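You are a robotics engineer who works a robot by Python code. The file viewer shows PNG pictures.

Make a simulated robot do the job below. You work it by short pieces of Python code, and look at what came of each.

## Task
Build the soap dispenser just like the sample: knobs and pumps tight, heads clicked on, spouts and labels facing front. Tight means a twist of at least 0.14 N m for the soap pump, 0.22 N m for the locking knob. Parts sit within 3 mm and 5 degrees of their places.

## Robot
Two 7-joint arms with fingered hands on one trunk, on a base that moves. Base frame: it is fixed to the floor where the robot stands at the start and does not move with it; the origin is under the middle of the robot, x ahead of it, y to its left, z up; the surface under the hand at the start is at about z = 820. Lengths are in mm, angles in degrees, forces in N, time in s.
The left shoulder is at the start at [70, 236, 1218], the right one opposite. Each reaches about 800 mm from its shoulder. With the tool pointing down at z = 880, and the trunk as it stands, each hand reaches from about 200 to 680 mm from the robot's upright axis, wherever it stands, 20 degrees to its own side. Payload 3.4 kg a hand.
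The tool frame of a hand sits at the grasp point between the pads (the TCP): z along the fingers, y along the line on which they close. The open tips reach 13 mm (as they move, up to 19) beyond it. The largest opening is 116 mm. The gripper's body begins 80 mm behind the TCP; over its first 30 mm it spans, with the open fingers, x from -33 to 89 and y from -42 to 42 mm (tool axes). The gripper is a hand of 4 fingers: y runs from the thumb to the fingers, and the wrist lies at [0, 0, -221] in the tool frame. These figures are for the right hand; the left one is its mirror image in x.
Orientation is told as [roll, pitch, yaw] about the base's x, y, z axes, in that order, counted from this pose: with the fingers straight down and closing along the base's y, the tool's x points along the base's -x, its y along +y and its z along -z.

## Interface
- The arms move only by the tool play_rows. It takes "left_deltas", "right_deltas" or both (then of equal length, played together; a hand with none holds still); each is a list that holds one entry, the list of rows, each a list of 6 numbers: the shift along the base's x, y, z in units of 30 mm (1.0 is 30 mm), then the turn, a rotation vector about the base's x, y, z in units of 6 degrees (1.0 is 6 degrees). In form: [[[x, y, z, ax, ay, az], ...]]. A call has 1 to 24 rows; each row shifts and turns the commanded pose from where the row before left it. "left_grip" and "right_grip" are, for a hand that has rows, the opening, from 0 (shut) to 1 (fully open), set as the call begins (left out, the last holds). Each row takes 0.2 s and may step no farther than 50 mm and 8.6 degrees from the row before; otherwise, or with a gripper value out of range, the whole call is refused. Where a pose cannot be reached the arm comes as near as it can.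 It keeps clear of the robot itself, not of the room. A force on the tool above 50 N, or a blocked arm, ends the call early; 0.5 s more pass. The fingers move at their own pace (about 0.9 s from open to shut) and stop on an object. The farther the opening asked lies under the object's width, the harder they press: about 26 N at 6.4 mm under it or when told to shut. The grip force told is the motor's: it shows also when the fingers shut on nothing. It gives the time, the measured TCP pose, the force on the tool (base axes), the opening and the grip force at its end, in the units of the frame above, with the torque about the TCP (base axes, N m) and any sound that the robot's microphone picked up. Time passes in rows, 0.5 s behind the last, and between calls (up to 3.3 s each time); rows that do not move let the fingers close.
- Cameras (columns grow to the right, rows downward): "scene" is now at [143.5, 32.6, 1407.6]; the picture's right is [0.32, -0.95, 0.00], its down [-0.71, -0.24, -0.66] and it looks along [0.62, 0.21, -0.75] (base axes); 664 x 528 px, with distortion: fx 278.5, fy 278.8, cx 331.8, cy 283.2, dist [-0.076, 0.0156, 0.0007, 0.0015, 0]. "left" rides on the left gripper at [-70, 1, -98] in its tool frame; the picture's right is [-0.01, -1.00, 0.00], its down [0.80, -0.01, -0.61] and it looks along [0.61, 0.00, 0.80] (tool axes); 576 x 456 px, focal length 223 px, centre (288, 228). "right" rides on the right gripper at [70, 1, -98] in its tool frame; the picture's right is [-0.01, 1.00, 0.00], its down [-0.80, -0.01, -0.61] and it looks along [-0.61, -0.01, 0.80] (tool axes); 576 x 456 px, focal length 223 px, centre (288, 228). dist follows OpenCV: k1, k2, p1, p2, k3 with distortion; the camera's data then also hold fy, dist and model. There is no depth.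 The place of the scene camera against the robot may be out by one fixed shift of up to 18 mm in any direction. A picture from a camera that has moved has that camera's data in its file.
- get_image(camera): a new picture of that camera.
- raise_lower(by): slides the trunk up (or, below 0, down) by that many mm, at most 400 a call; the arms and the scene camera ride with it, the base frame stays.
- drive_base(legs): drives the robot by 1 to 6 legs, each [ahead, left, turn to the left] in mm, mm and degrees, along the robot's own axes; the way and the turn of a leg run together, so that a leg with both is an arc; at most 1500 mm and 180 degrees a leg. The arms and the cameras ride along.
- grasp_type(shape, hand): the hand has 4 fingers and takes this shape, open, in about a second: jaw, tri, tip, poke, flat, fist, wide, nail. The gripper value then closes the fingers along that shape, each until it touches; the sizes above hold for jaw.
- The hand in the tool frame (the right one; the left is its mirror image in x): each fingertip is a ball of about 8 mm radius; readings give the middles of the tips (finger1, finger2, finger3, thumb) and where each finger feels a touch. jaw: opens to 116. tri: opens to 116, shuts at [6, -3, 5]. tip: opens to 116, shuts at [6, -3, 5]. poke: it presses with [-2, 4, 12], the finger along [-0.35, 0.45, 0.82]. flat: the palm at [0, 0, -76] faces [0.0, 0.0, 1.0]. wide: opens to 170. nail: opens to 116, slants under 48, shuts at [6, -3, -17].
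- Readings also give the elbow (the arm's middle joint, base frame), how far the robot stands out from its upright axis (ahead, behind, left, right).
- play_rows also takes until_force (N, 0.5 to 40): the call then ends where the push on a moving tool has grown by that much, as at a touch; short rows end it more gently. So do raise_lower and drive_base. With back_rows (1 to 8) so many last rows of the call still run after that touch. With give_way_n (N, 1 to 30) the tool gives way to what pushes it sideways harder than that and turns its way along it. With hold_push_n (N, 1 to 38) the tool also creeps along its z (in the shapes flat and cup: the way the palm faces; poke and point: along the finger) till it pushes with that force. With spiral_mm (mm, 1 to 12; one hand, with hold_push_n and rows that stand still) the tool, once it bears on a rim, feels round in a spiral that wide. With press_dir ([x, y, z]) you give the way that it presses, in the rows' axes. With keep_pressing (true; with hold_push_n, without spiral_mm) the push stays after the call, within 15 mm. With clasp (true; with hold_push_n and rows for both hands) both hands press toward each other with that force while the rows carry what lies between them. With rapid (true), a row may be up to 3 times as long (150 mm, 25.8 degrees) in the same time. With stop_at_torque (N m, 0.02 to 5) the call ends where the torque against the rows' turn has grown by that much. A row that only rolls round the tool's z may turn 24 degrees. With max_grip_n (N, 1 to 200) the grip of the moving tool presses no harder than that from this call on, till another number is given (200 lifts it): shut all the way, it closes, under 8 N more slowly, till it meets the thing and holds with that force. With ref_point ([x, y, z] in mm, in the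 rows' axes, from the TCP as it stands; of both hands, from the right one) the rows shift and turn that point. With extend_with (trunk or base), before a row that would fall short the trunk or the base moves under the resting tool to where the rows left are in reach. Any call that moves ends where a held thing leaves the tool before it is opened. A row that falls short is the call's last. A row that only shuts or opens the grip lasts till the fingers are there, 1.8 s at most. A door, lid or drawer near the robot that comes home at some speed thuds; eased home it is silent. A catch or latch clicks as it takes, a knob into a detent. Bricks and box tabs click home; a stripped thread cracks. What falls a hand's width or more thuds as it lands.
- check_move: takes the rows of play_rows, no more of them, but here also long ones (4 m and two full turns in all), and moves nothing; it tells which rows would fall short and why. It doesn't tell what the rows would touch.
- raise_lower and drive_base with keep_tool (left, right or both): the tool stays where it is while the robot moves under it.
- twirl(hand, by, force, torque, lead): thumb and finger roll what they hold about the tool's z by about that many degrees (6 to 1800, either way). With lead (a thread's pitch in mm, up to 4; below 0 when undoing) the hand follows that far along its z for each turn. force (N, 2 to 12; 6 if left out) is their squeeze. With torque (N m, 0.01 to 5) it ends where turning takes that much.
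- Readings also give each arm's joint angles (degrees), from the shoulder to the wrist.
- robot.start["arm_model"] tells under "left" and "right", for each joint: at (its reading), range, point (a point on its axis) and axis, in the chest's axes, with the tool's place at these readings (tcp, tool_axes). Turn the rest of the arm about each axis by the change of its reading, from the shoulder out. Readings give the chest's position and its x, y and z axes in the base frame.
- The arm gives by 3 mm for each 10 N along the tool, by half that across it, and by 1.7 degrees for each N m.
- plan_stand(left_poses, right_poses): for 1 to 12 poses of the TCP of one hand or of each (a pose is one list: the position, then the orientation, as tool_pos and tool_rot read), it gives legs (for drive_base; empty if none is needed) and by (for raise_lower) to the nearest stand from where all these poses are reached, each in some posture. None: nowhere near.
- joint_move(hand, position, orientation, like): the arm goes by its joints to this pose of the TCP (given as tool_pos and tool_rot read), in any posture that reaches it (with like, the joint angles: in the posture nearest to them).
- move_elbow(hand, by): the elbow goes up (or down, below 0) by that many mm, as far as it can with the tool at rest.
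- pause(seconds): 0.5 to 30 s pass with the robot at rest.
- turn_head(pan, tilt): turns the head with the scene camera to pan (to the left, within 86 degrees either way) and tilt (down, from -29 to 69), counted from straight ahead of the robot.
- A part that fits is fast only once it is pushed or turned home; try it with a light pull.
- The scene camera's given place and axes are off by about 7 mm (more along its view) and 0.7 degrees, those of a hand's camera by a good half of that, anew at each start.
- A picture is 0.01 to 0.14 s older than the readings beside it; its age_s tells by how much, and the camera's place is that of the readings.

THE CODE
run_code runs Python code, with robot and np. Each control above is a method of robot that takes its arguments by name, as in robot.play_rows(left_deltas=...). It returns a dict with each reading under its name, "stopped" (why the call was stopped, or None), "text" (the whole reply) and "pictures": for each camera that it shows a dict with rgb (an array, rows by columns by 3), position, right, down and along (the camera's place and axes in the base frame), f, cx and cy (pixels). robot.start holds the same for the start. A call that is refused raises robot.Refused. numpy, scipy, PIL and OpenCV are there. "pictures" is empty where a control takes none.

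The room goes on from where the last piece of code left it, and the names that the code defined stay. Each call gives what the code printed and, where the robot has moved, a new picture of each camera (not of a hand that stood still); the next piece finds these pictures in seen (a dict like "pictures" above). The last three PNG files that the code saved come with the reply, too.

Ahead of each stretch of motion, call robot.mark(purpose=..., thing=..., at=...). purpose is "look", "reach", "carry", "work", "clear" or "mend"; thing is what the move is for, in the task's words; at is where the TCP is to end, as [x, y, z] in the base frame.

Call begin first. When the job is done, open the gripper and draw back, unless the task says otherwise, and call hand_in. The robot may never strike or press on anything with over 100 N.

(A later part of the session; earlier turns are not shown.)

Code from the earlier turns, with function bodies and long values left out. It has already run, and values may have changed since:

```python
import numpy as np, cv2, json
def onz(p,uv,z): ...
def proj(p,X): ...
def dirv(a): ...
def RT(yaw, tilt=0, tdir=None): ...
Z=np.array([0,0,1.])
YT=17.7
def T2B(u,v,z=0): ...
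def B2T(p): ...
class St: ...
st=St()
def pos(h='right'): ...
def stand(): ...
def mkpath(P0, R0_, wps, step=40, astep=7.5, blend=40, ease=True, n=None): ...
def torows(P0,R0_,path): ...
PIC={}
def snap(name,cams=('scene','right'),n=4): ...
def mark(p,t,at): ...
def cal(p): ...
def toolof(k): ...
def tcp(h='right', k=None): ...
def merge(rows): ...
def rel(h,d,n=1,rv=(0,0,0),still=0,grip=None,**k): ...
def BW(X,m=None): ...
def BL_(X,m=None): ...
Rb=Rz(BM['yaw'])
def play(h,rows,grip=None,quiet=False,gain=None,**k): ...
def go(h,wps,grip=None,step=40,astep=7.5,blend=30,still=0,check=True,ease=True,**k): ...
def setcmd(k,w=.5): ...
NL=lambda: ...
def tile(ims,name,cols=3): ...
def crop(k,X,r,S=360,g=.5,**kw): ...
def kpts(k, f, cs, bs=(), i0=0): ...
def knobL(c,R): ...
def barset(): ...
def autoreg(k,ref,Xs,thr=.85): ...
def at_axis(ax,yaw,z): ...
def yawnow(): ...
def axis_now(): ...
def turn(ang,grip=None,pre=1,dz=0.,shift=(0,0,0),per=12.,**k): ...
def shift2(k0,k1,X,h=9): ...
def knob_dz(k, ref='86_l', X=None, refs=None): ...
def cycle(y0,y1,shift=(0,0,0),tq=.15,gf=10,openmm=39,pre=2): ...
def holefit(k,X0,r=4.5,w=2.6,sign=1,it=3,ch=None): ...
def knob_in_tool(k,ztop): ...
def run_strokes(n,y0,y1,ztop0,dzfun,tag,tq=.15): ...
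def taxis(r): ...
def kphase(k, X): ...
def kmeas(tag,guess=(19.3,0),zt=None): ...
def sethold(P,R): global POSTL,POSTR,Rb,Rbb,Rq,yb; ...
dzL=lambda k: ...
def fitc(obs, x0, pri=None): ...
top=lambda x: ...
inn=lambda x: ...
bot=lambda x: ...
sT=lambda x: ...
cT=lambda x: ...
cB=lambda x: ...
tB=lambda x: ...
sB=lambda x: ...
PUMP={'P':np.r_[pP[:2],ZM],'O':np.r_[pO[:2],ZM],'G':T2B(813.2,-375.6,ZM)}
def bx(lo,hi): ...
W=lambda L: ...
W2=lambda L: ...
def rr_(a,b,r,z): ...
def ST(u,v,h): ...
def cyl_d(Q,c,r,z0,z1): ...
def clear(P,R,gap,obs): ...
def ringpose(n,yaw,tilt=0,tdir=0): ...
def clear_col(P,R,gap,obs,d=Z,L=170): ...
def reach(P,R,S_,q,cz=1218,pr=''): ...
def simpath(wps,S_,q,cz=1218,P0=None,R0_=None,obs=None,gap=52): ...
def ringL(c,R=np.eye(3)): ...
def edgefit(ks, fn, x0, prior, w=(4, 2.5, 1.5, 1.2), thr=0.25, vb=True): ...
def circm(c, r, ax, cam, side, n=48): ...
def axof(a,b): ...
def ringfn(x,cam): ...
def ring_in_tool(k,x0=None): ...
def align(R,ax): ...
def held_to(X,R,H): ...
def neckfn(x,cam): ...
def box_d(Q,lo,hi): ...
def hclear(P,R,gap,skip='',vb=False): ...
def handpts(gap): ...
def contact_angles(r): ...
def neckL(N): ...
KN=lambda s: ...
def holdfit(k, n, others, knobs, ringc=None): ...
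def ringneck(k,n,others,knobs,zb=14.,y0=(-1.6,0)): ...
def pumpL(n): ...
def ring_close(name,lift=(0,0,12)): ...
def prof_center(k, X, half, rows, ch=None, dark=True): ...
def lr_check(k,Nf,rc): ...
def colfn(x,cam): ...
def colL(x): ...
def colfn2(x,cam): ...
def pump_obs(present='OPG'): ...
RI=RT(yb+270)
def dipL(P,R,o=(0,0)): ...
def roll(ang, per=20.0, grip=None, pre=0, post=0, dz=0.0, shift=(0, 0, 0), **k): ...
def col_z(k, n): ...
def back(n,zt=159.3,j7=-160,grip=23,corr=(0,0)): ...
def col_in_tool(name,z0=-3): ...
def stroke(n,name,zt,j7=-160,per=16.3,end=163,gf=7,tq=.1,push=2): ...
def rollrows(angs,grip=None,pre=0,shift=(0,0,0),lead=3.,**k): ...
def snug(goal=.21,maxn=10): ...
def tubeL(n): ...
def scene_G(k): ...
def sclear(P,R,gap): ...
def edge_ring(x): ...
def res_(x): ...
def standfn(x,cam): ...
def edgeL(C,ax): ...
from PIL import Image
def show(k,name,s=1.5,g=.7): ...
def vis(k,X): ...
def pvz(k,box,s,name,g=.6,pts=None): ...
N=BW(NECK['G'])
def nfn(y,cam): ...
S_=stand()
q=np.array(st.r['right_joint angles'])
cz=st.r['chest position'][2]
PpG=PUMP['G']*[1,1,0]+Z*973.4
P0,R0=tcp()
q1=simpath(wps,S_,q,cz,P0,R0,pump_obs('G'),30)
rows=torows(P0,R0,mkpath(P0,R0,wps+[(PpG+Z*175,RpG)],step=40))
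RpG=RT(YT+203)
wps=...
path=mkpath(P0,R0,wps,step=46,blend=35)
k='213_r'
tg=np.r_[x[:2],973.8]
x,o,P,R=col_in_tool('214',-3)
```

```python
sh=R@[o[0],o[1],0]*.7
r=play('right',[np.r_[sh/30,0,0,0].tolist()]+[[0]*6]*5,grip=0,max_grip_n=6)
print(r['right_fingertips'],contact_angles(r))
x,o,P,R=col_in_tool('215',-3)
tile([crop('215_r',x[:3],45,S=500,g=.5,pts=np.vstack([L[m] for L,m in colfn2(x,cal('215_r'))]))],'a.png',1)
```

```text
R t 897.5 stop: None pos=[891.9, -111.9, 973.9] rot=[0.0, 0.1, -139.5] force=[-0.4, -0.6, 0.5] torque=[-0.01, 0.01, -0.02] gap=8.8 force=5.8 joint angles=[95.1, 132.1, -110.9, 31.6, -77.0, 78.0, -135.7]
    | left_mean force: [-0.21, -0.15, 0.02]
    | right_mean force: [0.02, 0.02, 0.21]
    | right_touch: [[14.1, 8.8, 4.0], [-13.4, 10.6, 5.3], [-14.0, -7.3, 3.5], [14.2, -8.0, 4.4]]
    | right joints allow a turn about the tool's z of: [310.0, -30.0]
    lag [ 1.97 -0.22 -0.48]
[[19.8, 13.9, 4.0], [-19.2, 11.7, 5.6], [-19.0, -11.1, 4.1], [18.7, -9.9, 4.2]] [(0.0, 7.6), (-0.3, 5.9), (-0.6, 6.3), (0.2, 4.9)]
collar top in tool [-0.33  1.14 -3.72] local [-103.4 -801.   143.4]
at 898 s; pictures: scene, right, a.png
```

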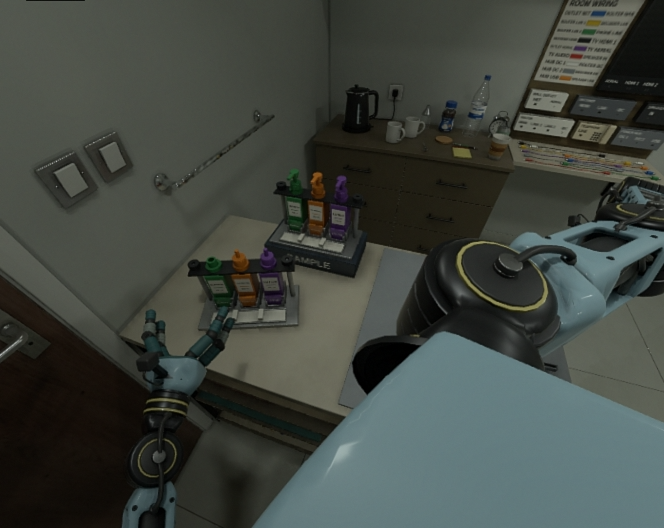

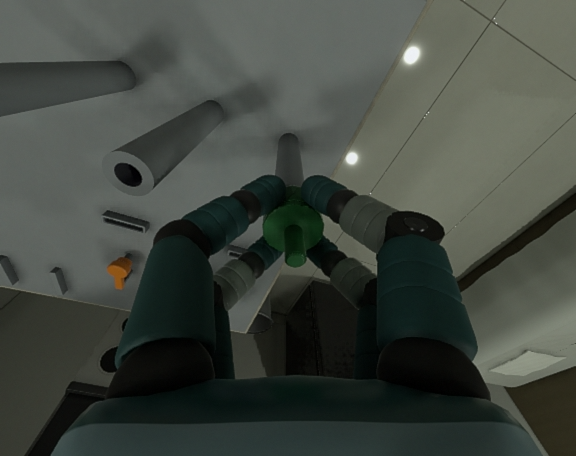

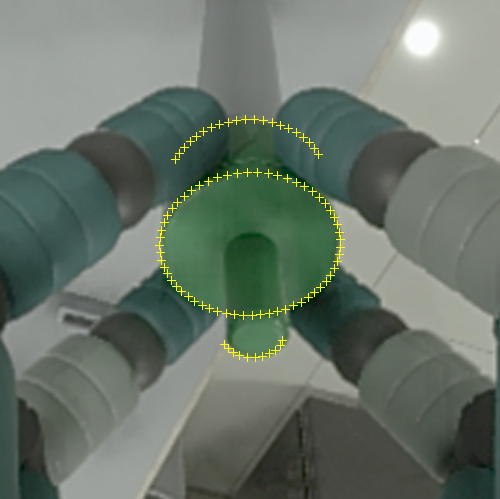

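```python
mark('carry','green soap pump',N+Z*6)
setcmd('215_r',.4)
Pc=st.cmd[0].copy()
r=go('right',[(Pc+Z*175,RpG)],step=22)
print(r['right_fingertips'],contact_angles(r))
x,o,P,R=col_in_tool('216',-3)
k='216_r'
tile([crop(k,P+R@[0,0,60],70,S=600,g=.5)],'a.png',1)
```

```text
R t 900.0 stop: None pos=[892.5, -111.0, 1149.8] rot=[0.0, 0.1, -139.5] force=[-0.2, -0.6, 0.0] torque=[-0.02, 0.0, 0.0] gap=8.3 force=6.0 joint angles=[68.7, 132.8, -90.3, 29.2, -68.9, 94.6, -137.1]
    | right_touch: [[14.0, 8.6, 3.8], [-14.3, 10.0, 4.5], [-14.4, -7.5, 3.6], [14.0, -7.3, 4.4]]
    | right joints allow a turn about the tool's z of: [310.0, -30.0]
    lag [0.98 1.33 1.39]
[[19.8, 13.9, 4.0], [-19.2, 11.7, 5.6], [-19.0, -11.1, 4.1], [19.3, -9.2, 3.8]] [(-0.2, 7.9), (-1.1, 5.2), (-0.5, 5.8), (0.6, 5.6)]
collar top in tool [-0.19  1.   -3.94] local [-102.6 -799.1  320.3]
at 900 s; pictures: scene, right, a.png
```

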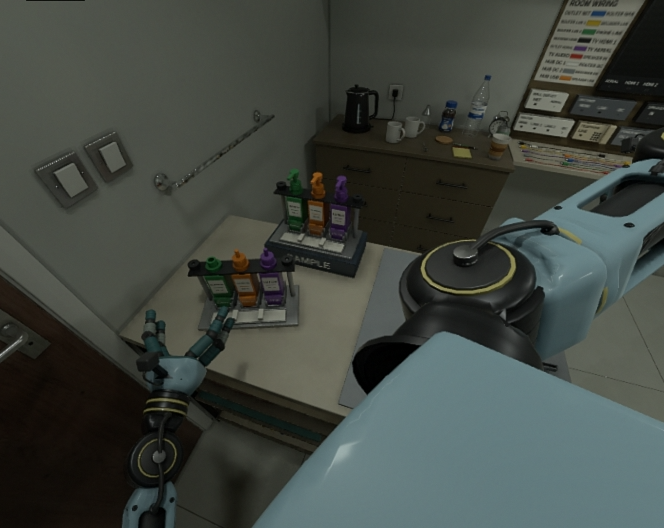

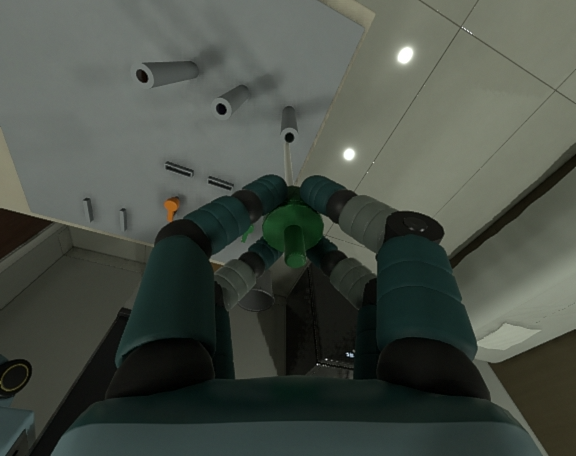

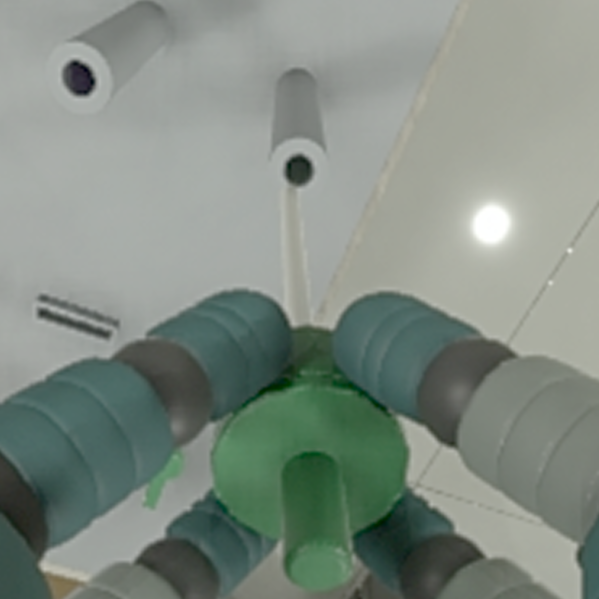

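```python
P0,R0=st.cmd
wps=[(T2B(800,-270,1160),RT(232)),(T2B(785,-130,1163),RT(247)),(T2B(760,0,1165),RT(262)),(T2B(700,210,1165),RT(285)),(BW([30,-20,0])*[1,1,0]+Z*1165,RT(302)),(N+Rb@[14,-15,172],RI),(N+Z*152,RI)]
q=np.array(st.r['right_joint angles'])
simpath(wps,stand(),q,st.r['chest position'][2],P0,R0,None,10)
path=mkpath(P0,R0,wps,step=41,blend=30)
print(len(path))
print([BL_(P).round().tolist() for P,R in path[-10:]])
r=go('right',wps,step=41,blend=30)
print(r['right_fingertips'],contact_angles(r))
x,o,P,R=col_in_tool('217',-3)
tile([crop('217_r',N,40,S=500,g=.5),crop('217_l',N+Z*10,45,S=500,g=.6)],'a.png',2)
```

```text
[[  68.  140.  -89.   46.  -69.   92. -130.    0.  553.    0.]
 [  65.  147.  -84.   69.  -68.   90. -122.    0.  508.    0.]
 [  71.  147.  -77.   83.  -75.   94. -114.    0.  470.    0.]
 [  70.  144.  -73.   92.  -74.   94. -109.    0.  441.    0.]
 [  68.  138.  -68.   99.  -73.   94. -105.    0.  419.    0.]
 [  65.  130.  -62.  102.  -73.   94. -101.    0.  407.    0.]
 [  62.  120.  -55.  103.  -75.   96.  -97.    0.  404.    0.]
 [  59.  105.  -47.  101.  -80.  101.  -94.    0.  413.    0.]
 [  62.   86.  -41.   94.  -91.  111.  -94.    0.  437.    0.]
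 [  73.   70.  -48.   82. -100.  115.  -99.    0.  472.    0.]
 [  82.   54.  -54.   66. -107.  114. -107.    0.  516.    0.]
 [  90.   39.  -63.   48. -109.  109. -116.    0.  551.    0.]]
last [  90.   33.  -67.   42. -107.  105. -116.    0.  559.    0.] max err 0.0 min clear 0.0
23
[[1.0, -260.0, 332.0], [5.0, -220.0, 332.0], [9.0, -180.0, 332.0], [15.0, -139.0, 332.0], [20.0, -99.0, 332.0], [25.0, -59.0, 332.0], [27.0, -18.0, 331.0], [21.0, 22.0, 329.0], [8.0, 59.0, 318.0], [-0.0, 69.0, 306.0]]
R t 905.8 stop: None pos=[422.8, 625.7, 1139.6] rot=[0.0, -0.2, -50.9] force=[0.6, -0.3, -0.8] torque=[0.04, 0.0, 0.01] gap=7.5 force=5.7 joint angles=[90.2, 35.8, -68.7, 46.7, -105.2, 105.5, -114.2]
    | right_touch: [[14.7, 9.0, 3.6], [-12.8, 10.5, 3.7], [-13.8, -7.0, 4.1], [13.6, -7.6, 3.8]]
    | right joints allow a turn about the tool's z of: [290.0, -50.0]
    lag [-0.3  -0.18  0.94]
[[18.8, 11.5, 3.6], [-19.7, 11.1, 4.7], [-19.6, -9.9, 4.4], [19.3, -9.2, 3.8]] [(0.0, 4.8), (-1.0, 6.9), (-0.3, 6.5), (0.0, 5.9)]
collar top in tool [-1.07  1.26 -2.63] local [ -0.1  68.2 309.2]
at 906 s; pictures: scene, right, a.png
```

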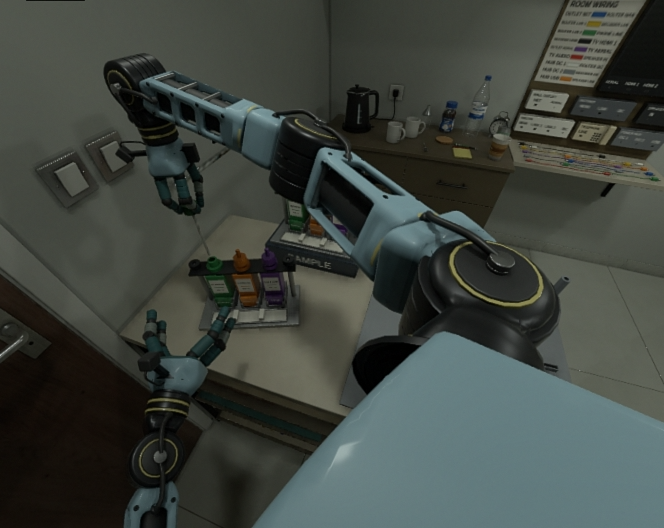

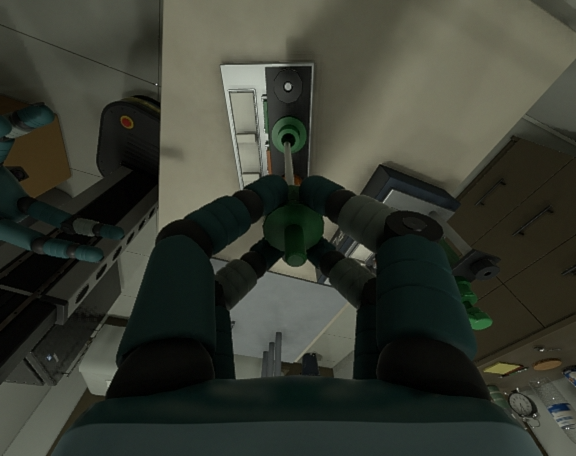

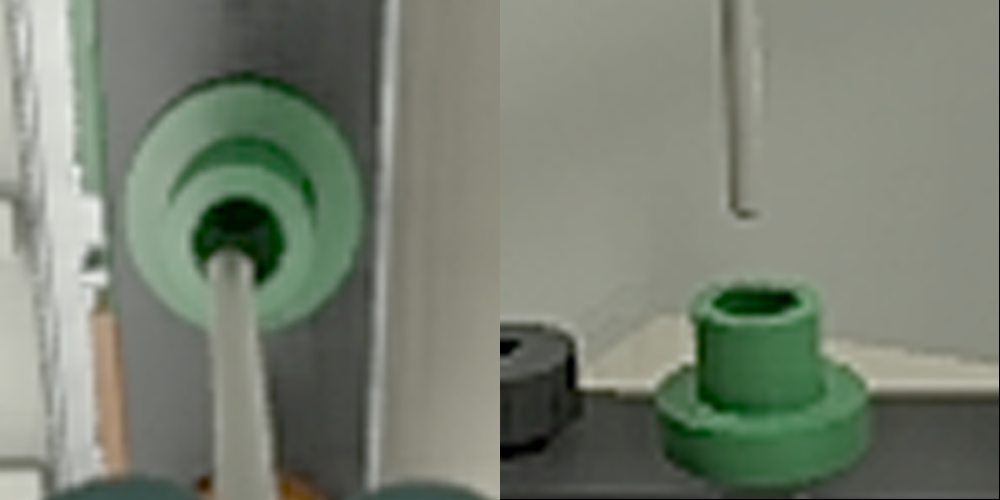

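```python
def zg(k,cx,cy,h,s,g=.55,pts=None,lines=None):
    im=PIC[k]['rgb'].astype(np.float32)/255
    x0,y0=int(round(cx))-h,int(round(cy))-h
    M=np.array([[s,0,(-x0+.5)*s-.5],[0,s,(-y0+.5)*s-.5]],np.float32)
    o=cv2.warpAffine(im,M,(2*h*s,2*h*s),flags=cv2.INTER_CUBIC);o=(np.clip(o,0,1)**g*255).astype(np.uint8).copy()
    tk=5 if h<=30 else 10
    for u in range((x0//tk+1)*tk,x0+2*h,tk):
        X=int((u-x0+.5)*s);cv2.line(o,(X,0),(X,6),(255,255,0),1);cv2.putText(o,str(u),(X-10,18),0,.35,(255,255,0),1)
    for v in range((y0//tk+1)*tk,y0+2*h,tk):
        Y=int((v-y0+.5)*s);cv2.line(o,(0,Y),(6,Y),(255,255,0),1);cv2.putText(o,str(v),(8,Y+4),0,.35,(255,255,0),1)
    if pts is not None:
        for u,v in np.atleast_2d(proj(cal(k),np.array(pts))):
            cv2.circle(o,(int((u-x0+.5)*s),int((v-y0+.5)*s)),1,(255,0,0),-1)
    if lines is not None:
        for L,c in lines:
            U=(np.atleast_2d(proj(cal(k),np.array(L)))-[x0-.5,y0-.5])*s
            cv2.polylines(o,[np.round(U*16).astype(np.int32)],False,c,1,cv2.LINE_AA,4)
    return o
def zat(k,X,h,s,**kw):
    u=np.ravel(proj(cal(k),np.array([X])));return zg(k,u[0],u[1],h,s,**kw)
def sv(ims,name='a.png'): Image.fromarray(np.hstack(ims)).save(name)
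cN=[N+7.5*dirv(a) for a in range(0,360,15)]
sv([zat('217_r',N+Z*8,20,12,pts=cN),zat('217_l',N+Z*8,20,12,pts=cN)])
```

```text
at 906 s; pictures: a.png
```

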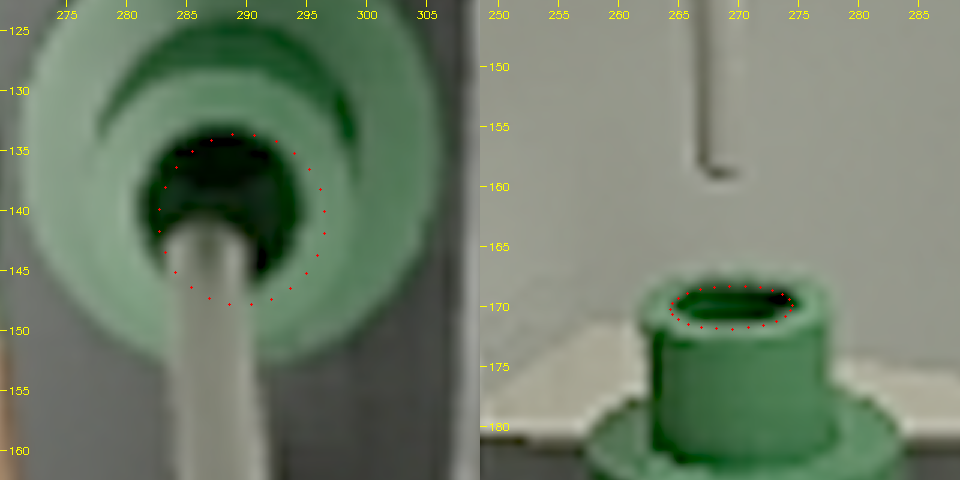

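```python
def tri2(obs):
    A=np.zeros((3,3));b=np.zeros(3)
    for k,uv in obs:
        c=cal(k);o_=np.array(c['position']);d=np.array(onz(c,uv,o_[2]-100 if np.array(c['along'])[2]<0 else o_[2]+100))-o_
        d/=np.linalg.norm(d);d*=np.sign(d@np.array(c['along']));M=np.eye(3)-np.outer(d,d);A+=M;b+=M@o_
    return np.linalg.solve(A,b)
nk=tri2([('217_r',(287.9,139.8)),('217_l',(269.6,169.8))]);tp=tri2([('217_r',(286.7,144.0)),('217_l',(268.9,158.3))])
print(BL_(nk),BL_(tp),(nk-tp)@Rb, R.T@(tp-P))
```

```text
[ -2.02  69.2  154.49] [ -3.23  69.67 171.64] [  1.21  -0.46 -17.15] [  0.39  -1.95 134.97]
at 906 s; pictures: none, as the robot has not moved
```

```python
setcmd('217_r',.6)
P,R=toolof('217_r')
w1=P+Rb@[1.0,-.4,-30];w2=P+Rb@[-1.6,.9,0];w2[2]=1013
r=go('right',[(w1,RI),(w2+Z*25,RI),(w2,RI)],step=14,blend=10)
print(r['right_fingertips'],contact_angles(r))
x,o,P,R=col_in_tool('218',-3)
sv([zat('218_r',N+Z*5,50,5,g=.45),zat('218_l',N+Z*8,25,10,pts=cN)])
```

```text
R t 908.4 stop: None pos=[420.8, 623.7, 1013.3] rot=[-0.1, -0.2, -50.9] force=[-0.2, -1.5, -0.7] torque=[0.03, -0.02, 0.0] gap=7.5 force=6.0 joint angles=[76.8, 38.0, -70.5, 50.4, -105.3, 91.9, -112.6]
    | right_touch: [[15.3, 8.9, 4.0], [-12.8, 10.1, 3.7], [-13.9, -7.5, 4.7], [14.1, -6.6, 3.8]]
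    | right joints allow a turn about the tool's z of: [290.0, -60.0]
    lag [ 0.33 -1.18  0.27]
[[18.8, 11.5, 3.6], [-19.7, 11.1, 4.7], [-19.6, -9.9, 4.4], [19.3, -9.2, 3.8]] [(0.4, 4.4), (-1.0, 7.0), (0.3, 6.2), (0.0, 5.8)]
collar top in tool [-0.79  1.11 -2.9 ] local [ -3.   69.4 183.4]
at 908 s; pictures: scene, right, a.png
```

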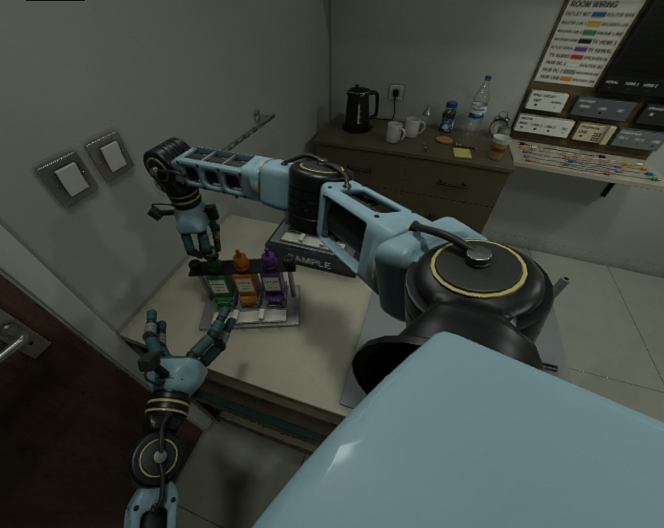

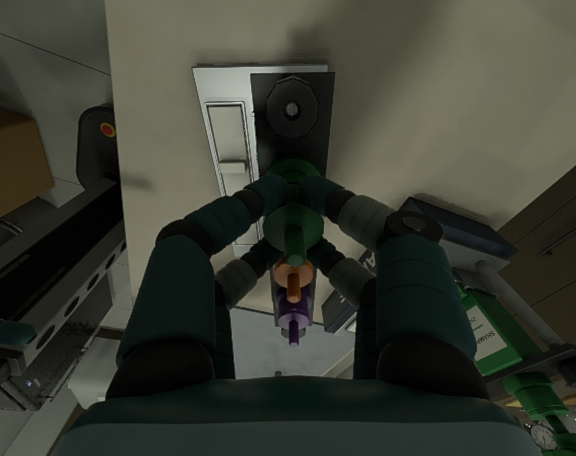

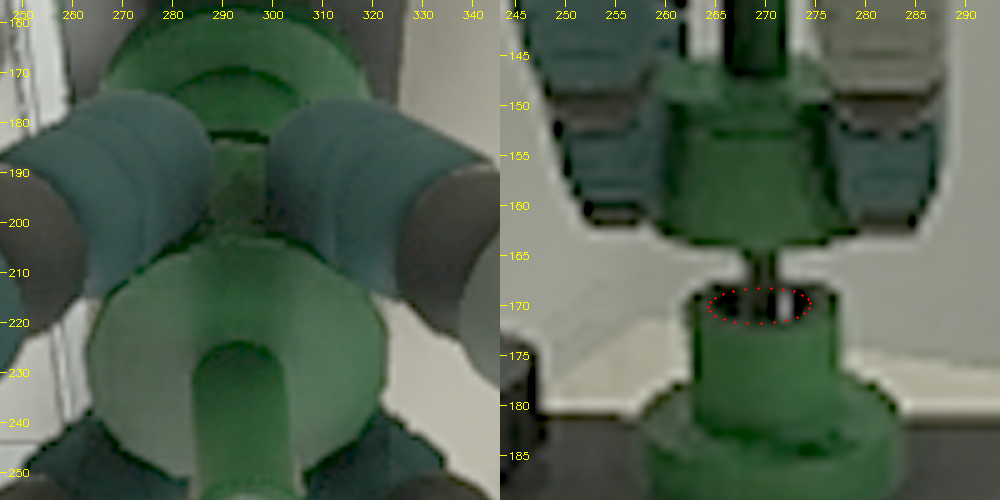

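```python
k='218_r'
def rk(y,cam):
    c=N+np.r_[Rb[:2,:2]@y[:2],0];o=[]
    a=np.radians(np.linspace(-45,45,30))
    for rr_,zz in((20,134.),(20,124.3),(12,134.)):
        L=(c*[1,1,0]+Z*(832.8+zz))+rr_*(np.cos(a)[:,None]*Rb[:,1]+np.sin(a)[:,None]*Rb[:,0]);o.append((L,np.ones(len(L),bool)))
    o.append(circm(KN(1)+np.r_[Rb[:2,:2]@y[2:4],0],4.5,Z,cam,0,24))
    return o
y=edgefit(k,rk,np.array([-1.5,0,-1.5,0]),[.05,.05,.05,.05],w=(4,2.5,1.5,1.2))
Nf=N+np.r_[Rb[:2,:2]@y[:2],0];print(BL_(Nf),'neck-collar',(Nf-x[:3])@Rb)
sv([zat(k,N+Rb@[0,20,-10],60,6,g=.45,pts=np.vstack([L[m] for L,m in rk(y,cal(k))]))])
print(prof_center('218_l',N,12,[-6,-9,-12]),prof_center('218_l',N,3,[3,4,5]),prof_center('218_l',N+Rb@[-14,0,0],27,[24,26,28]))
```

```text
edgefit [-1.83  1.59 -2.68  1.56] n 112 med 0.32
[ -2.11  70.29 153.77] neck-collar [  0.89   0.9  -29.58]
(np.float64(-0.46), np.float64(22.92)) (np.float64(-0.53), np.float64(5.59)) (np.float64(-0.8), np.float64(52.44))
at 908 s; pictures: a.png
```

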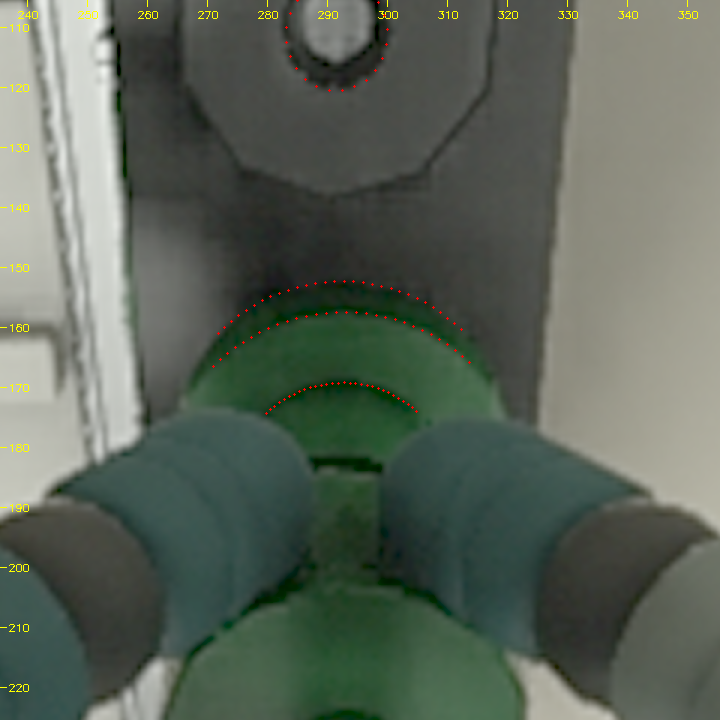

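```python
setcmd(k,.6)
P,R=toolof(k)
w=P+Rb@[1.0,.4,0]
r=go('right',[(w-Z*6,RI),(w-Z*24,RI)],step=3.5,blend=0,until_force=2.5)
print(BL_(pos()),r['right_fingertips'],contact_angles(r))
x,o,P,R=col_in_tool('219',-3)
sv([zat('219_r',N+Z*0,50,5,g=.45),zat('219_l',N+Z*0,25,10)])
```

```text
R t 910.1 stop: stopped in row 6 (right hand): the force on the tool changed by as much as was asked; the commanded pose now lies on the row's line, as far along as the tool got pos=[419.9, 626.1, 1001.4] rot=[-0.1, -0.2, -50.9] force=[-0.4, -0.5, -0.5] torque=[-0.03, 0.02, -0.02] gap=7.6 force=6.0 joint angles=[76.0, 37.0, -70.9, 48.5, -105.5, 90.4, -113.3]
    | right_touch: [[15.1, 8.6, 2.7], [-12.4, 9.8, 4.0], [-14.2, -7.3, 3.8], [14.2, -6.5, 3.9]]
    | right joints allow a turn about the tool's z of: [290.0, -50.0]
    | stopped in row 6 (right hand): the force on the tool changed by as much as was asked; the commanded pose now lies on the row's line, as far along as the tool got
[ -1.92  70.36 168.61] [[18.8, 11.5, 3.6], [-19.2, 11.6, 3.5], [-19.6, -9.9, 4.4], [19.3, -9.2, 3.8]] [(-0.9, 4.7), (0.5, 7.0), (-0.6, 6.0), (0.1, 5.8)]
collar top in tool [-0.59  0.96 -3.33] local [ -2.2  70.4 172.2]
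at 910 s; pictures: scene, right, a.png
```

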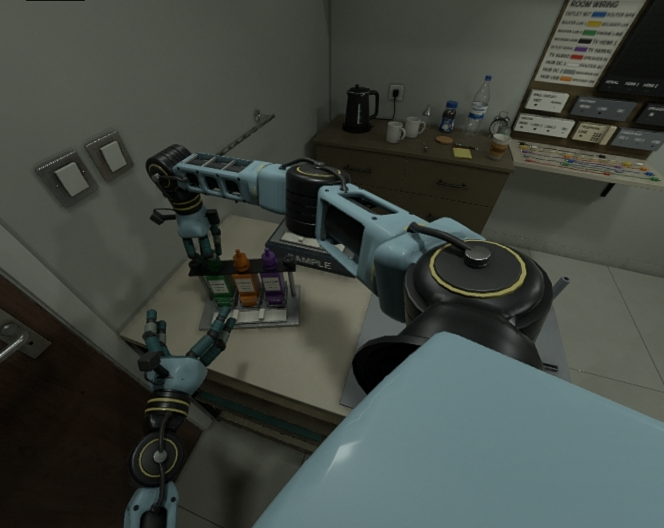

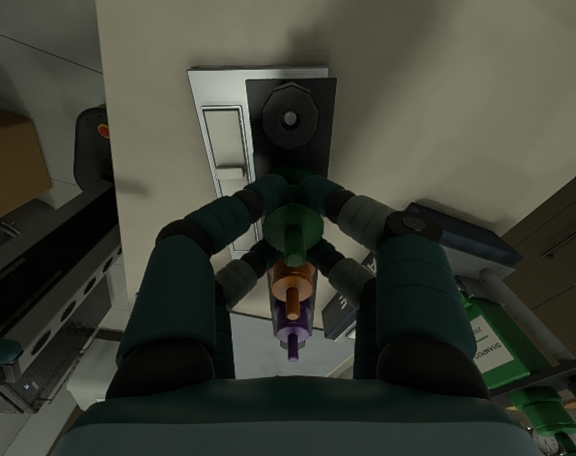

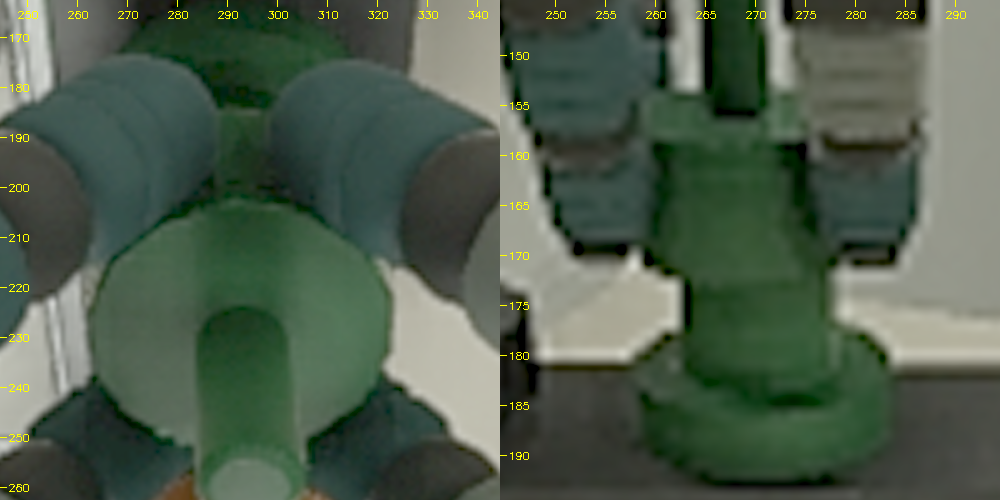

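```python
k='219_l'
print('neck',prof_center(k,N,12,[-8,-10,-12]),'stem',prof_center(k,N,4.7,[24,26,28,30]),'fingers',prof_center(k,N+Rb@[-14,0,0],27,[10,12,14]))
k='218_l'
print('neck',prof_center(k,N,12,[-8,-10,-12]),'stem',prof_center(k,N,4.7,[36,38,40,42]),'fingers',prof_center(k,N+Rb@[-14,0,0],27,[22,24,26]))
cc=lambda z,r_,d=(0,0):[N+Rb@[d[0],d[1],z]+r_*dirv(a) for a in range(0,361,10)]
sv([zat('219_l',N+Z*5,22,12,lines=[(cc(-1,16.3),(255,0,0)),(cc(18.5,16.3),(255,0,0)),(cc(-20,12),(255,255,0))]),zat('218_l',N+Z*5,22,12,lines=[(cc(10,16.3),(255,0,0)),(cc(29.6,16.3),(255,0,0)),(cc(-20,12),(255,255,0)),(cc(0,12),(255,255,0))])])
k='219_r'
y=edgefit(k,rk,y,[.05,.05,.05,.05],w=(2.5,1.5,1.2))
Nf=N+np.r_[Rb[:2,:2]@y[:2],0];print(BL_(Nf),'neck-collar',(Nf-x[:3])@Rb)
```

```text
neck (np.float64(-0.72), np.float64(23.74)) stem (np.float64(1.03), np.float64(9.86)) fingers (np.float64(1.01), np.float64(52.31))
neck (np.float64(-0.54), np.float64(23.05)) stem (np.float64(-1.15), np.float64(9.62)) fingers (np.float64(-0.9), np.float64(51.91))
edgefit [-2.36  0.29 -2.62  0.2 ] n 92 med 0.27
[ -2.64  68.99 153.77] neck-collar [ -0.4   -1.44 -18.41]
at 910 s; pictures: a.png
```

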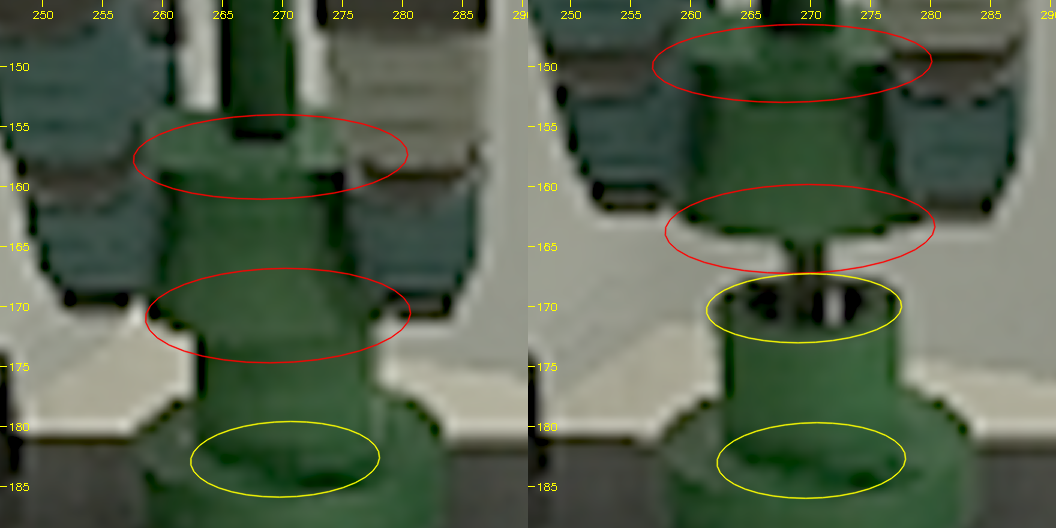

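```python
d=Rb@[-.3,-1.6,0]
rows=[np.r_[(d+Z*.3)/30,0,0,0].tolist(),[0]*6]+[[0,0,-2.5/30,0,0,0]]*5
r=play('right',rows,until_force=2.5)
print(BL_(pos()),r['right_fingertips'],contact_angles(r))
x,o,P,R=col_in_tool('220',-3)
k='220_l';z=BL_(x[:3])[2]-154
print('neck',prof_center(k,N,12,[-13,-15]),'stem',prof_center(k,N,4.7,[z+6,z+8,z+10,z+12]),'fingers',prof_center(k,N+Rb@[-14,0,0],27,[z-8,z-6,z-4]))
sv([zat('220_r',N+Z*0,50,5,g=.45),zat('220_l',N+Z*0,25,10)])
```

```text
R t 911.6 stop: stopped in row 5 (right hand): the force on the tool changed by as much as was asked; the commanded pose now lies on the row's line, as far along as the tool got pos=[420.4, 626.0, 1001.2] rot=[-0.1, -0.2, -50.9] force=[-0.7, -0.1, 0.9] torque=[0.04, -0.01, 0.03] gap=8.0 force=6.0 joint angles=[76.0, 37.1, -70.9, 48.7, -105.5, 90.4, -113.3]
    | right_touch: [[15.3, 9.2, 3.5], [-13.2, 10.4, 4.6], [-14.7, -8.2, 3.7], [14.1, -6.4, 4.5]]
    | right joints allow a turn about the tool's z of: [290.0, -60.0]
    | stopped in row 5 (right hand): the force on the tool changed by as much as was asked; the commanded pose now lies on the row's line, as far along as the tool got
[ -1.6   69.97 168.41] [[18.8, 11.5, 3.6], [-19.2, 11.6, 3.5], [-19.6, -9.9, 4.4], [19.3, -9.2, 3.8]] [(-0.1, 4.2), (1.1, 6.1), (-0.7, 5.2), (0.7, 5.9)]
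collar top in tool [-0.51  1.06 -3.41] local [ -0.1  69.8 171.5]
neck (np.float64(1.92), np.float64(26.53)) stem (np.float64(0.57), np.float64(9.45)) fingers (np.float64(0.31), np.float64(51.81))
at 912 s; pictures: scene, a.png
```

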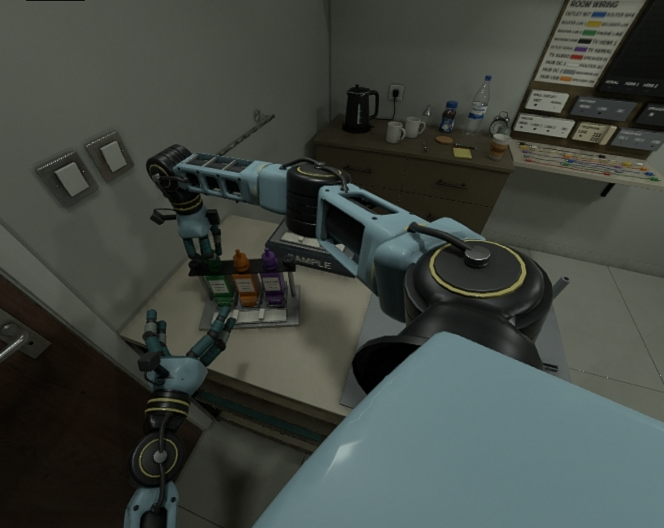

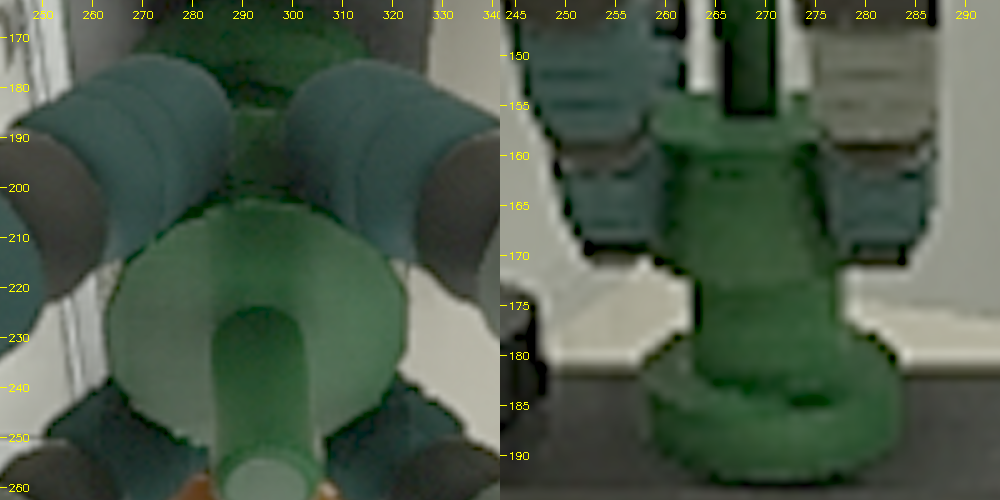

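```python
k='220_r'
y=edgefit(k,rk,np.array([-.5,0,-.5,0]),[.05,.05,.05,.05],w=(3,2.5,1.5,1.2))
Nf=N+np.r_[Rb[:2,:2]@y[:2],0];print(BL_(Nf),'neck-collar',(Nf-x[:3])@Rb)
print('neck',prof_center('220_l',N,12,[-8,-10,-12]))
print(st.cmd[0],tcp()[0],BL_(st.cmd[0]),BL_(toolof(k)[0]))
sv([zat(k,N+Rb@[0,12,-5],65,6,g=.45,pts=np.vstack([L[m] for L,m in rk(y,cal(k))+colfn2(x,cal(k))]))])
```

```text
edgefit [ 0.1   0.35 -0.7   0.49] n 77 med 0.23
[ -0.18  69.05 153.77] neck-collar [ -0.06  -0.71 -17.69]
neck (np.float64(-0.96), np.float64(23.79))
[ 420.47  626.25 1001.02] [ 420.47  626.25 1001.02] [ -1.38  70.11 168.23] [ -1.17  70.26 168.05]
at 912 s; pictures: a.png
```

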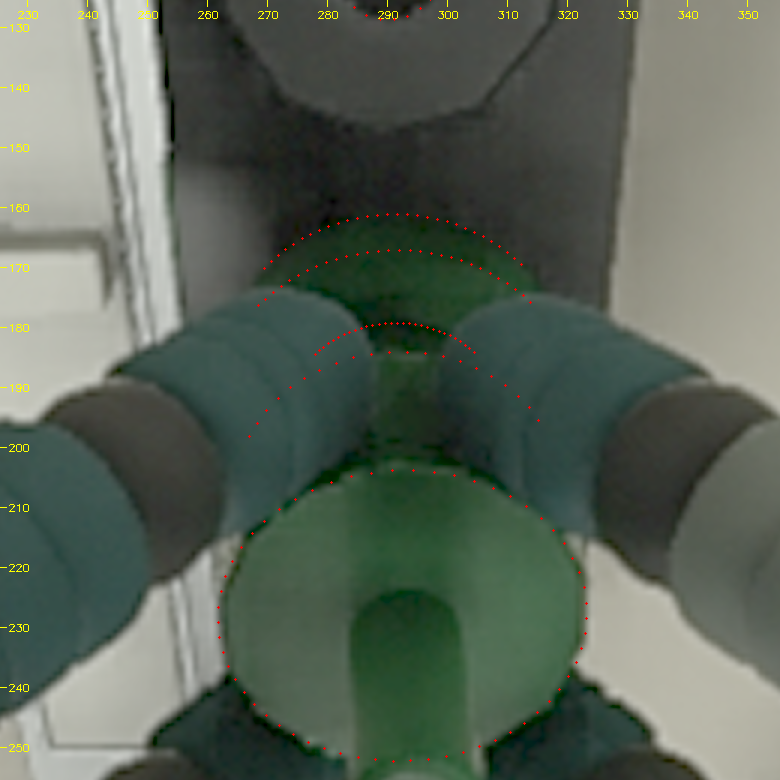

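```python
r=rel('right',Rb@[-.2,-1.5,1.3],n=1)
snap('221',cams=('left',));z=BL_(pos())[2]+3.4-154
s1=prof_center('221_l',N,4.7,[z+6,z+8,z+10,z+12])[0];n1=prof_center('221_l',N,12,[-8,-10,-12])[0];print(s1,n1,BL_(pos()))
db=float(np.clip(n1-s1,-1.5,1.5))
rows=[np.r_[(Rb@[0,db*.8,-1])/30,0,0,0].tolist()]+[[0,0,-2.5/30,0,0,0]]*5
r=play('right',rows,until_force=2.5)
print(BL_(pos()),r['right_fingertips'],contact_angles(r))
x,o,P,R=col_in_tool('222',-3)
k='222_l';z=BL_(x[:3])[2]-154
print('stem',prof_center(k,N,4.7,[z+6,z+8,z+10,z+12]),'fingers',prof_center(k,N+Rb@[-14,0,0],27,[z-8,z-6,z-4]))
sv([zat('222_r',N+Z*0,50,5,g=.45),zat('222_l',N+Z*0,25,10)])
```

```text
R t 912.1 stop: None pos=[422.5, 624.0, 1001.6] rot=[-0.1, -0.2, -50.9] force=[0.7, 1.0, -0.1] torque=[0.02, 0.03, 0.01] gap=8.1 force=6.1 joint angles=[75.8, 38.0, -70.8, 50.1, -105.3, 90.5, -112.8]
    | right_touch: [[15.6, 9.5, 3.0], [-12.6, 10.4, 3.9], [-13.8, -6.8, 3.8], [14.0, -7.1, 3.5]]
    | right joints allow a turn about the tool's z of: [290.0, -60.0]
    lag [ 0.9  -1.43 -0.22]
-2.09 -1.05 [ -1.23  67.09 168.81]
R t 913.4 stop: stopped in row 4 (right hand): the force on the tool changed by as much as was asked; the commanded pose now lies on the row's line, as far along as the tool got pos=[420.7, 622.8, 1001.7] rot=[0.0, -0.2, -50.9] force=[0.9, 0.0, 1.0] torque=[0.05, 0.02, -0.01] gap=7.9 force=5.8 joint angles=[75.6, 38.0, -70.9, 50.3, -105.3, 90.4, -112.6]
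    | right_touch: [[15.0, 7.5, 2.7], [-12.3, 10.4, 3.9], [-13.5, -6.6, 3.5], [14.7, -7.5, 4.2]]
    | right joints allow a turn about the tool's z of: [290.0, -60.0]
    | stopped in row 4 (right hand): the force on the tool changed by as much as was asked; the commanded pose now lies on the row's line, as far along as the tool got
[ -3.39  67.3  168.91] [[18.9, 12.4, 2.9], [-19.2, 11.6, 3.5], [-19.6, -9.9, 4.4], [19.3, -9.2, 3.8]] [(-0.2, 6.3), (0.4, 7.0), (-0.9, 6.9), (0.4, 4.9)]
collar top in tool [-0.84  1.01 -3.3 ] local [ -3.2  66.  171.2]
stem (np.float64(-2.0), np.float64(9.84)) fingers (np.float64(-1.85), np.float64(52.49))
at 913 s; pictures: scene, a.png
```

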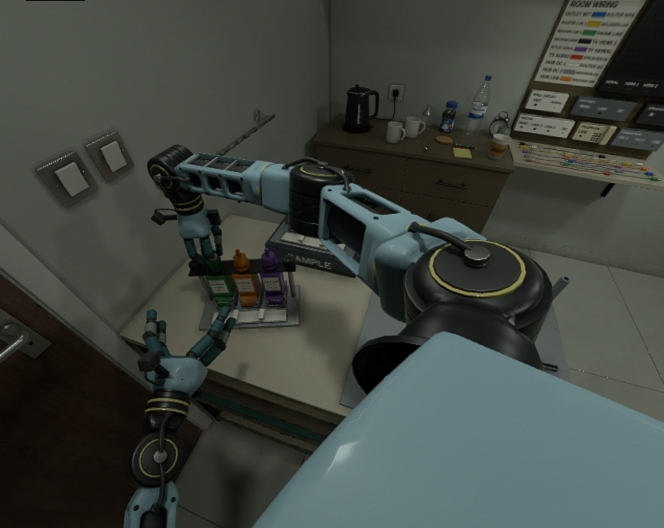

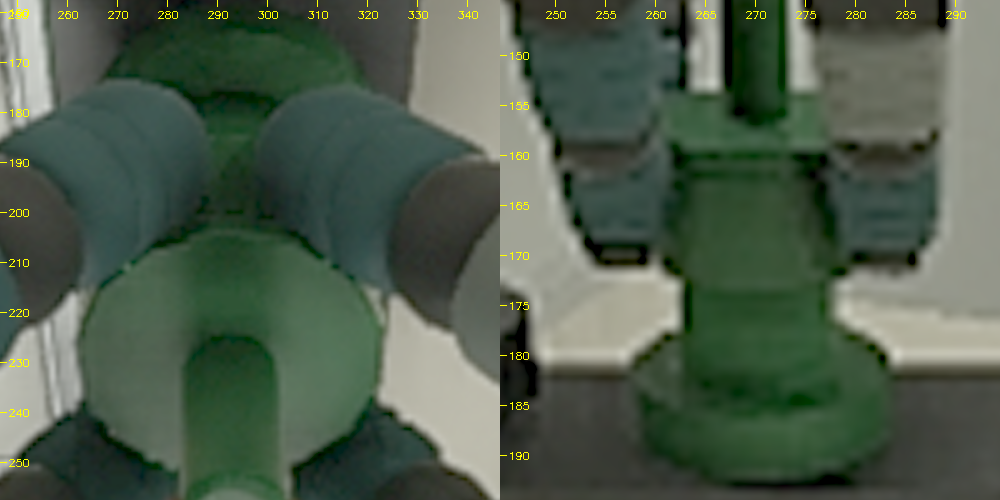

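```python
k='222_r'
y=edgefit(k,rk,np.array([-.5,0,-.5,0]),[.05,.05,.05,.05],w=(4,2.5,1.5,1.2))
Nf=N+np.r_[Rb[:2,:2]@y[:2],0];print(BL_(Nf),'neck-collar',(Nf-x[:3])@Rb)
print('neck',prof_center('222_l',N,12,[-8,-10,-12]))
sv([zat(k,N+Rb@[0,22,-5],75,5,g=.45,pts=np.vstack([L[m] for L,m in rk(y,cal(k))+colfn2(x,cal(k))]))])
```

```text
edgefit [-1.74 -0.74 -2.3  -0.67] n 93 med 0.22
[ -2.02  67.96 153.77] neck-collar [  1.19   1.92 -17.4 ]
neck (np.float64(-0.91), np.float64(23.84))
at 913 s; pictures: a.png
```

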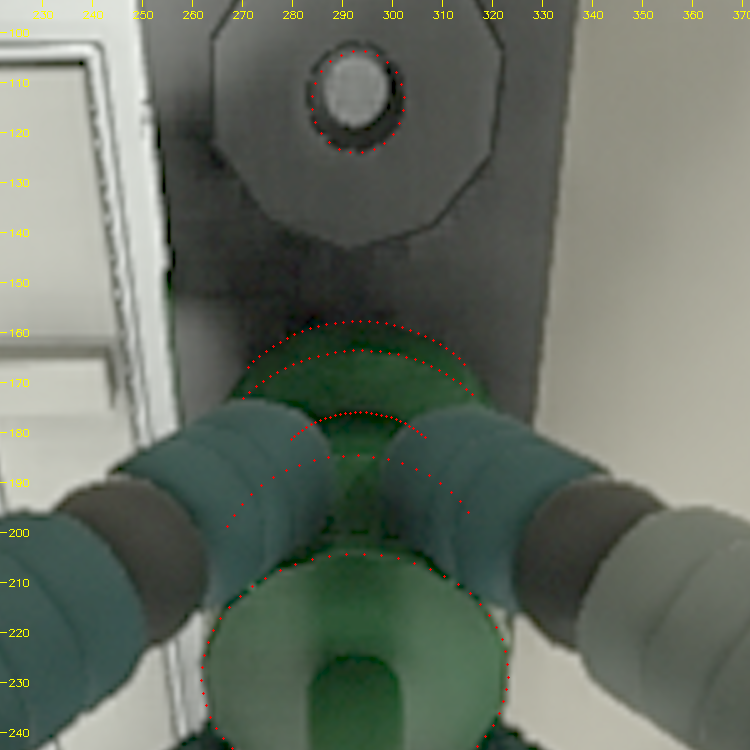

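```python
d=Rb@[1.5,1.6,0]
rows=[np.r_[d/30/4,0,0,0].tolist()]*4+[[0]*6]*4
r=play('right',rows,hold_push_n=2.5)
print(BL_(pos()),r['right_fingertips'],contact_angles(r))
x,o,P,R=col_in_tool('223',-3)
k='223_l';z=BL_(x[:3])[2]-154
print('stem',prof_center(k,N,4.7,[z+6,z+8,z+10,z+12]),'fingers',prof_center(k,N+Rb@[-14,0,0],27,[z-8,z-6,z-4]))
k='223_r'
y=edgefit(k,rk,np.array([-.5,0,-.5,0]),[.05,.05,.05,.05],w=(4,2.5,1.5,1.2))
Nf=N+np.r_[Rb[:2,:2]@y[:2],0];print(BL_(Nf),'neck-collar',(Nf-x[:3])@Rb)
sv([zat('223_r',N+Z*0,50,5,g=.45),zat('223_l',N+Z*0,25,10)])
```

```text
R t 915.1 stop: None pos=[422.5, 625.6, 999.8] rot=[-0.1, -0.2, -50.9] force=[0.7, -0.4, 1.7] torque=[-0.02, 0.0, -0.02] gap=7.9 force=5.7 joint angles=[75.8, 37.4, -70.9, 48.9, -105.4, 90.2, -113.4]
    | left_mean force: [-0.08, -0.28, -0.06]
    | right_mean force: [0.21, -0.32, 2.18]
    | right_touch: [[15.0, 8.2, 2.9], [-12.9, 10.3, 3.5], [-15.1, -7.7, 4.8], [14.4, -6.6, 3.8]]
    | right joints allow a turn about the tool's z of: [290.0, -60.0]
[ -0.22  68.33 167.01] [[18.9, 12.4, 2.9], [-19.2, 11.6, 3.5], [-19.6, -9.9, 4.4], [19.3, -9.2, 3.8]] [(0.0, 5.7), (0.0, 6.4), (0.4, 5.0), (0.0, 5.5)]
collar top in tool [-1.03  1.09 -3.15] local [ -0.3  67.4 170.3]
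stem (np.float64(-1.42), np.float64(8.7)) fingers (np.float64(-1.28), np.float64(51.4))
edgefit [-0.44  0.13 -1.29  0.2 ] n 95 med 0.17
[ -0.72  68.83 153.77] neck-collar [ -0.45   1.42 -16.51]
at 915 s; pictures: scene, a.png
```

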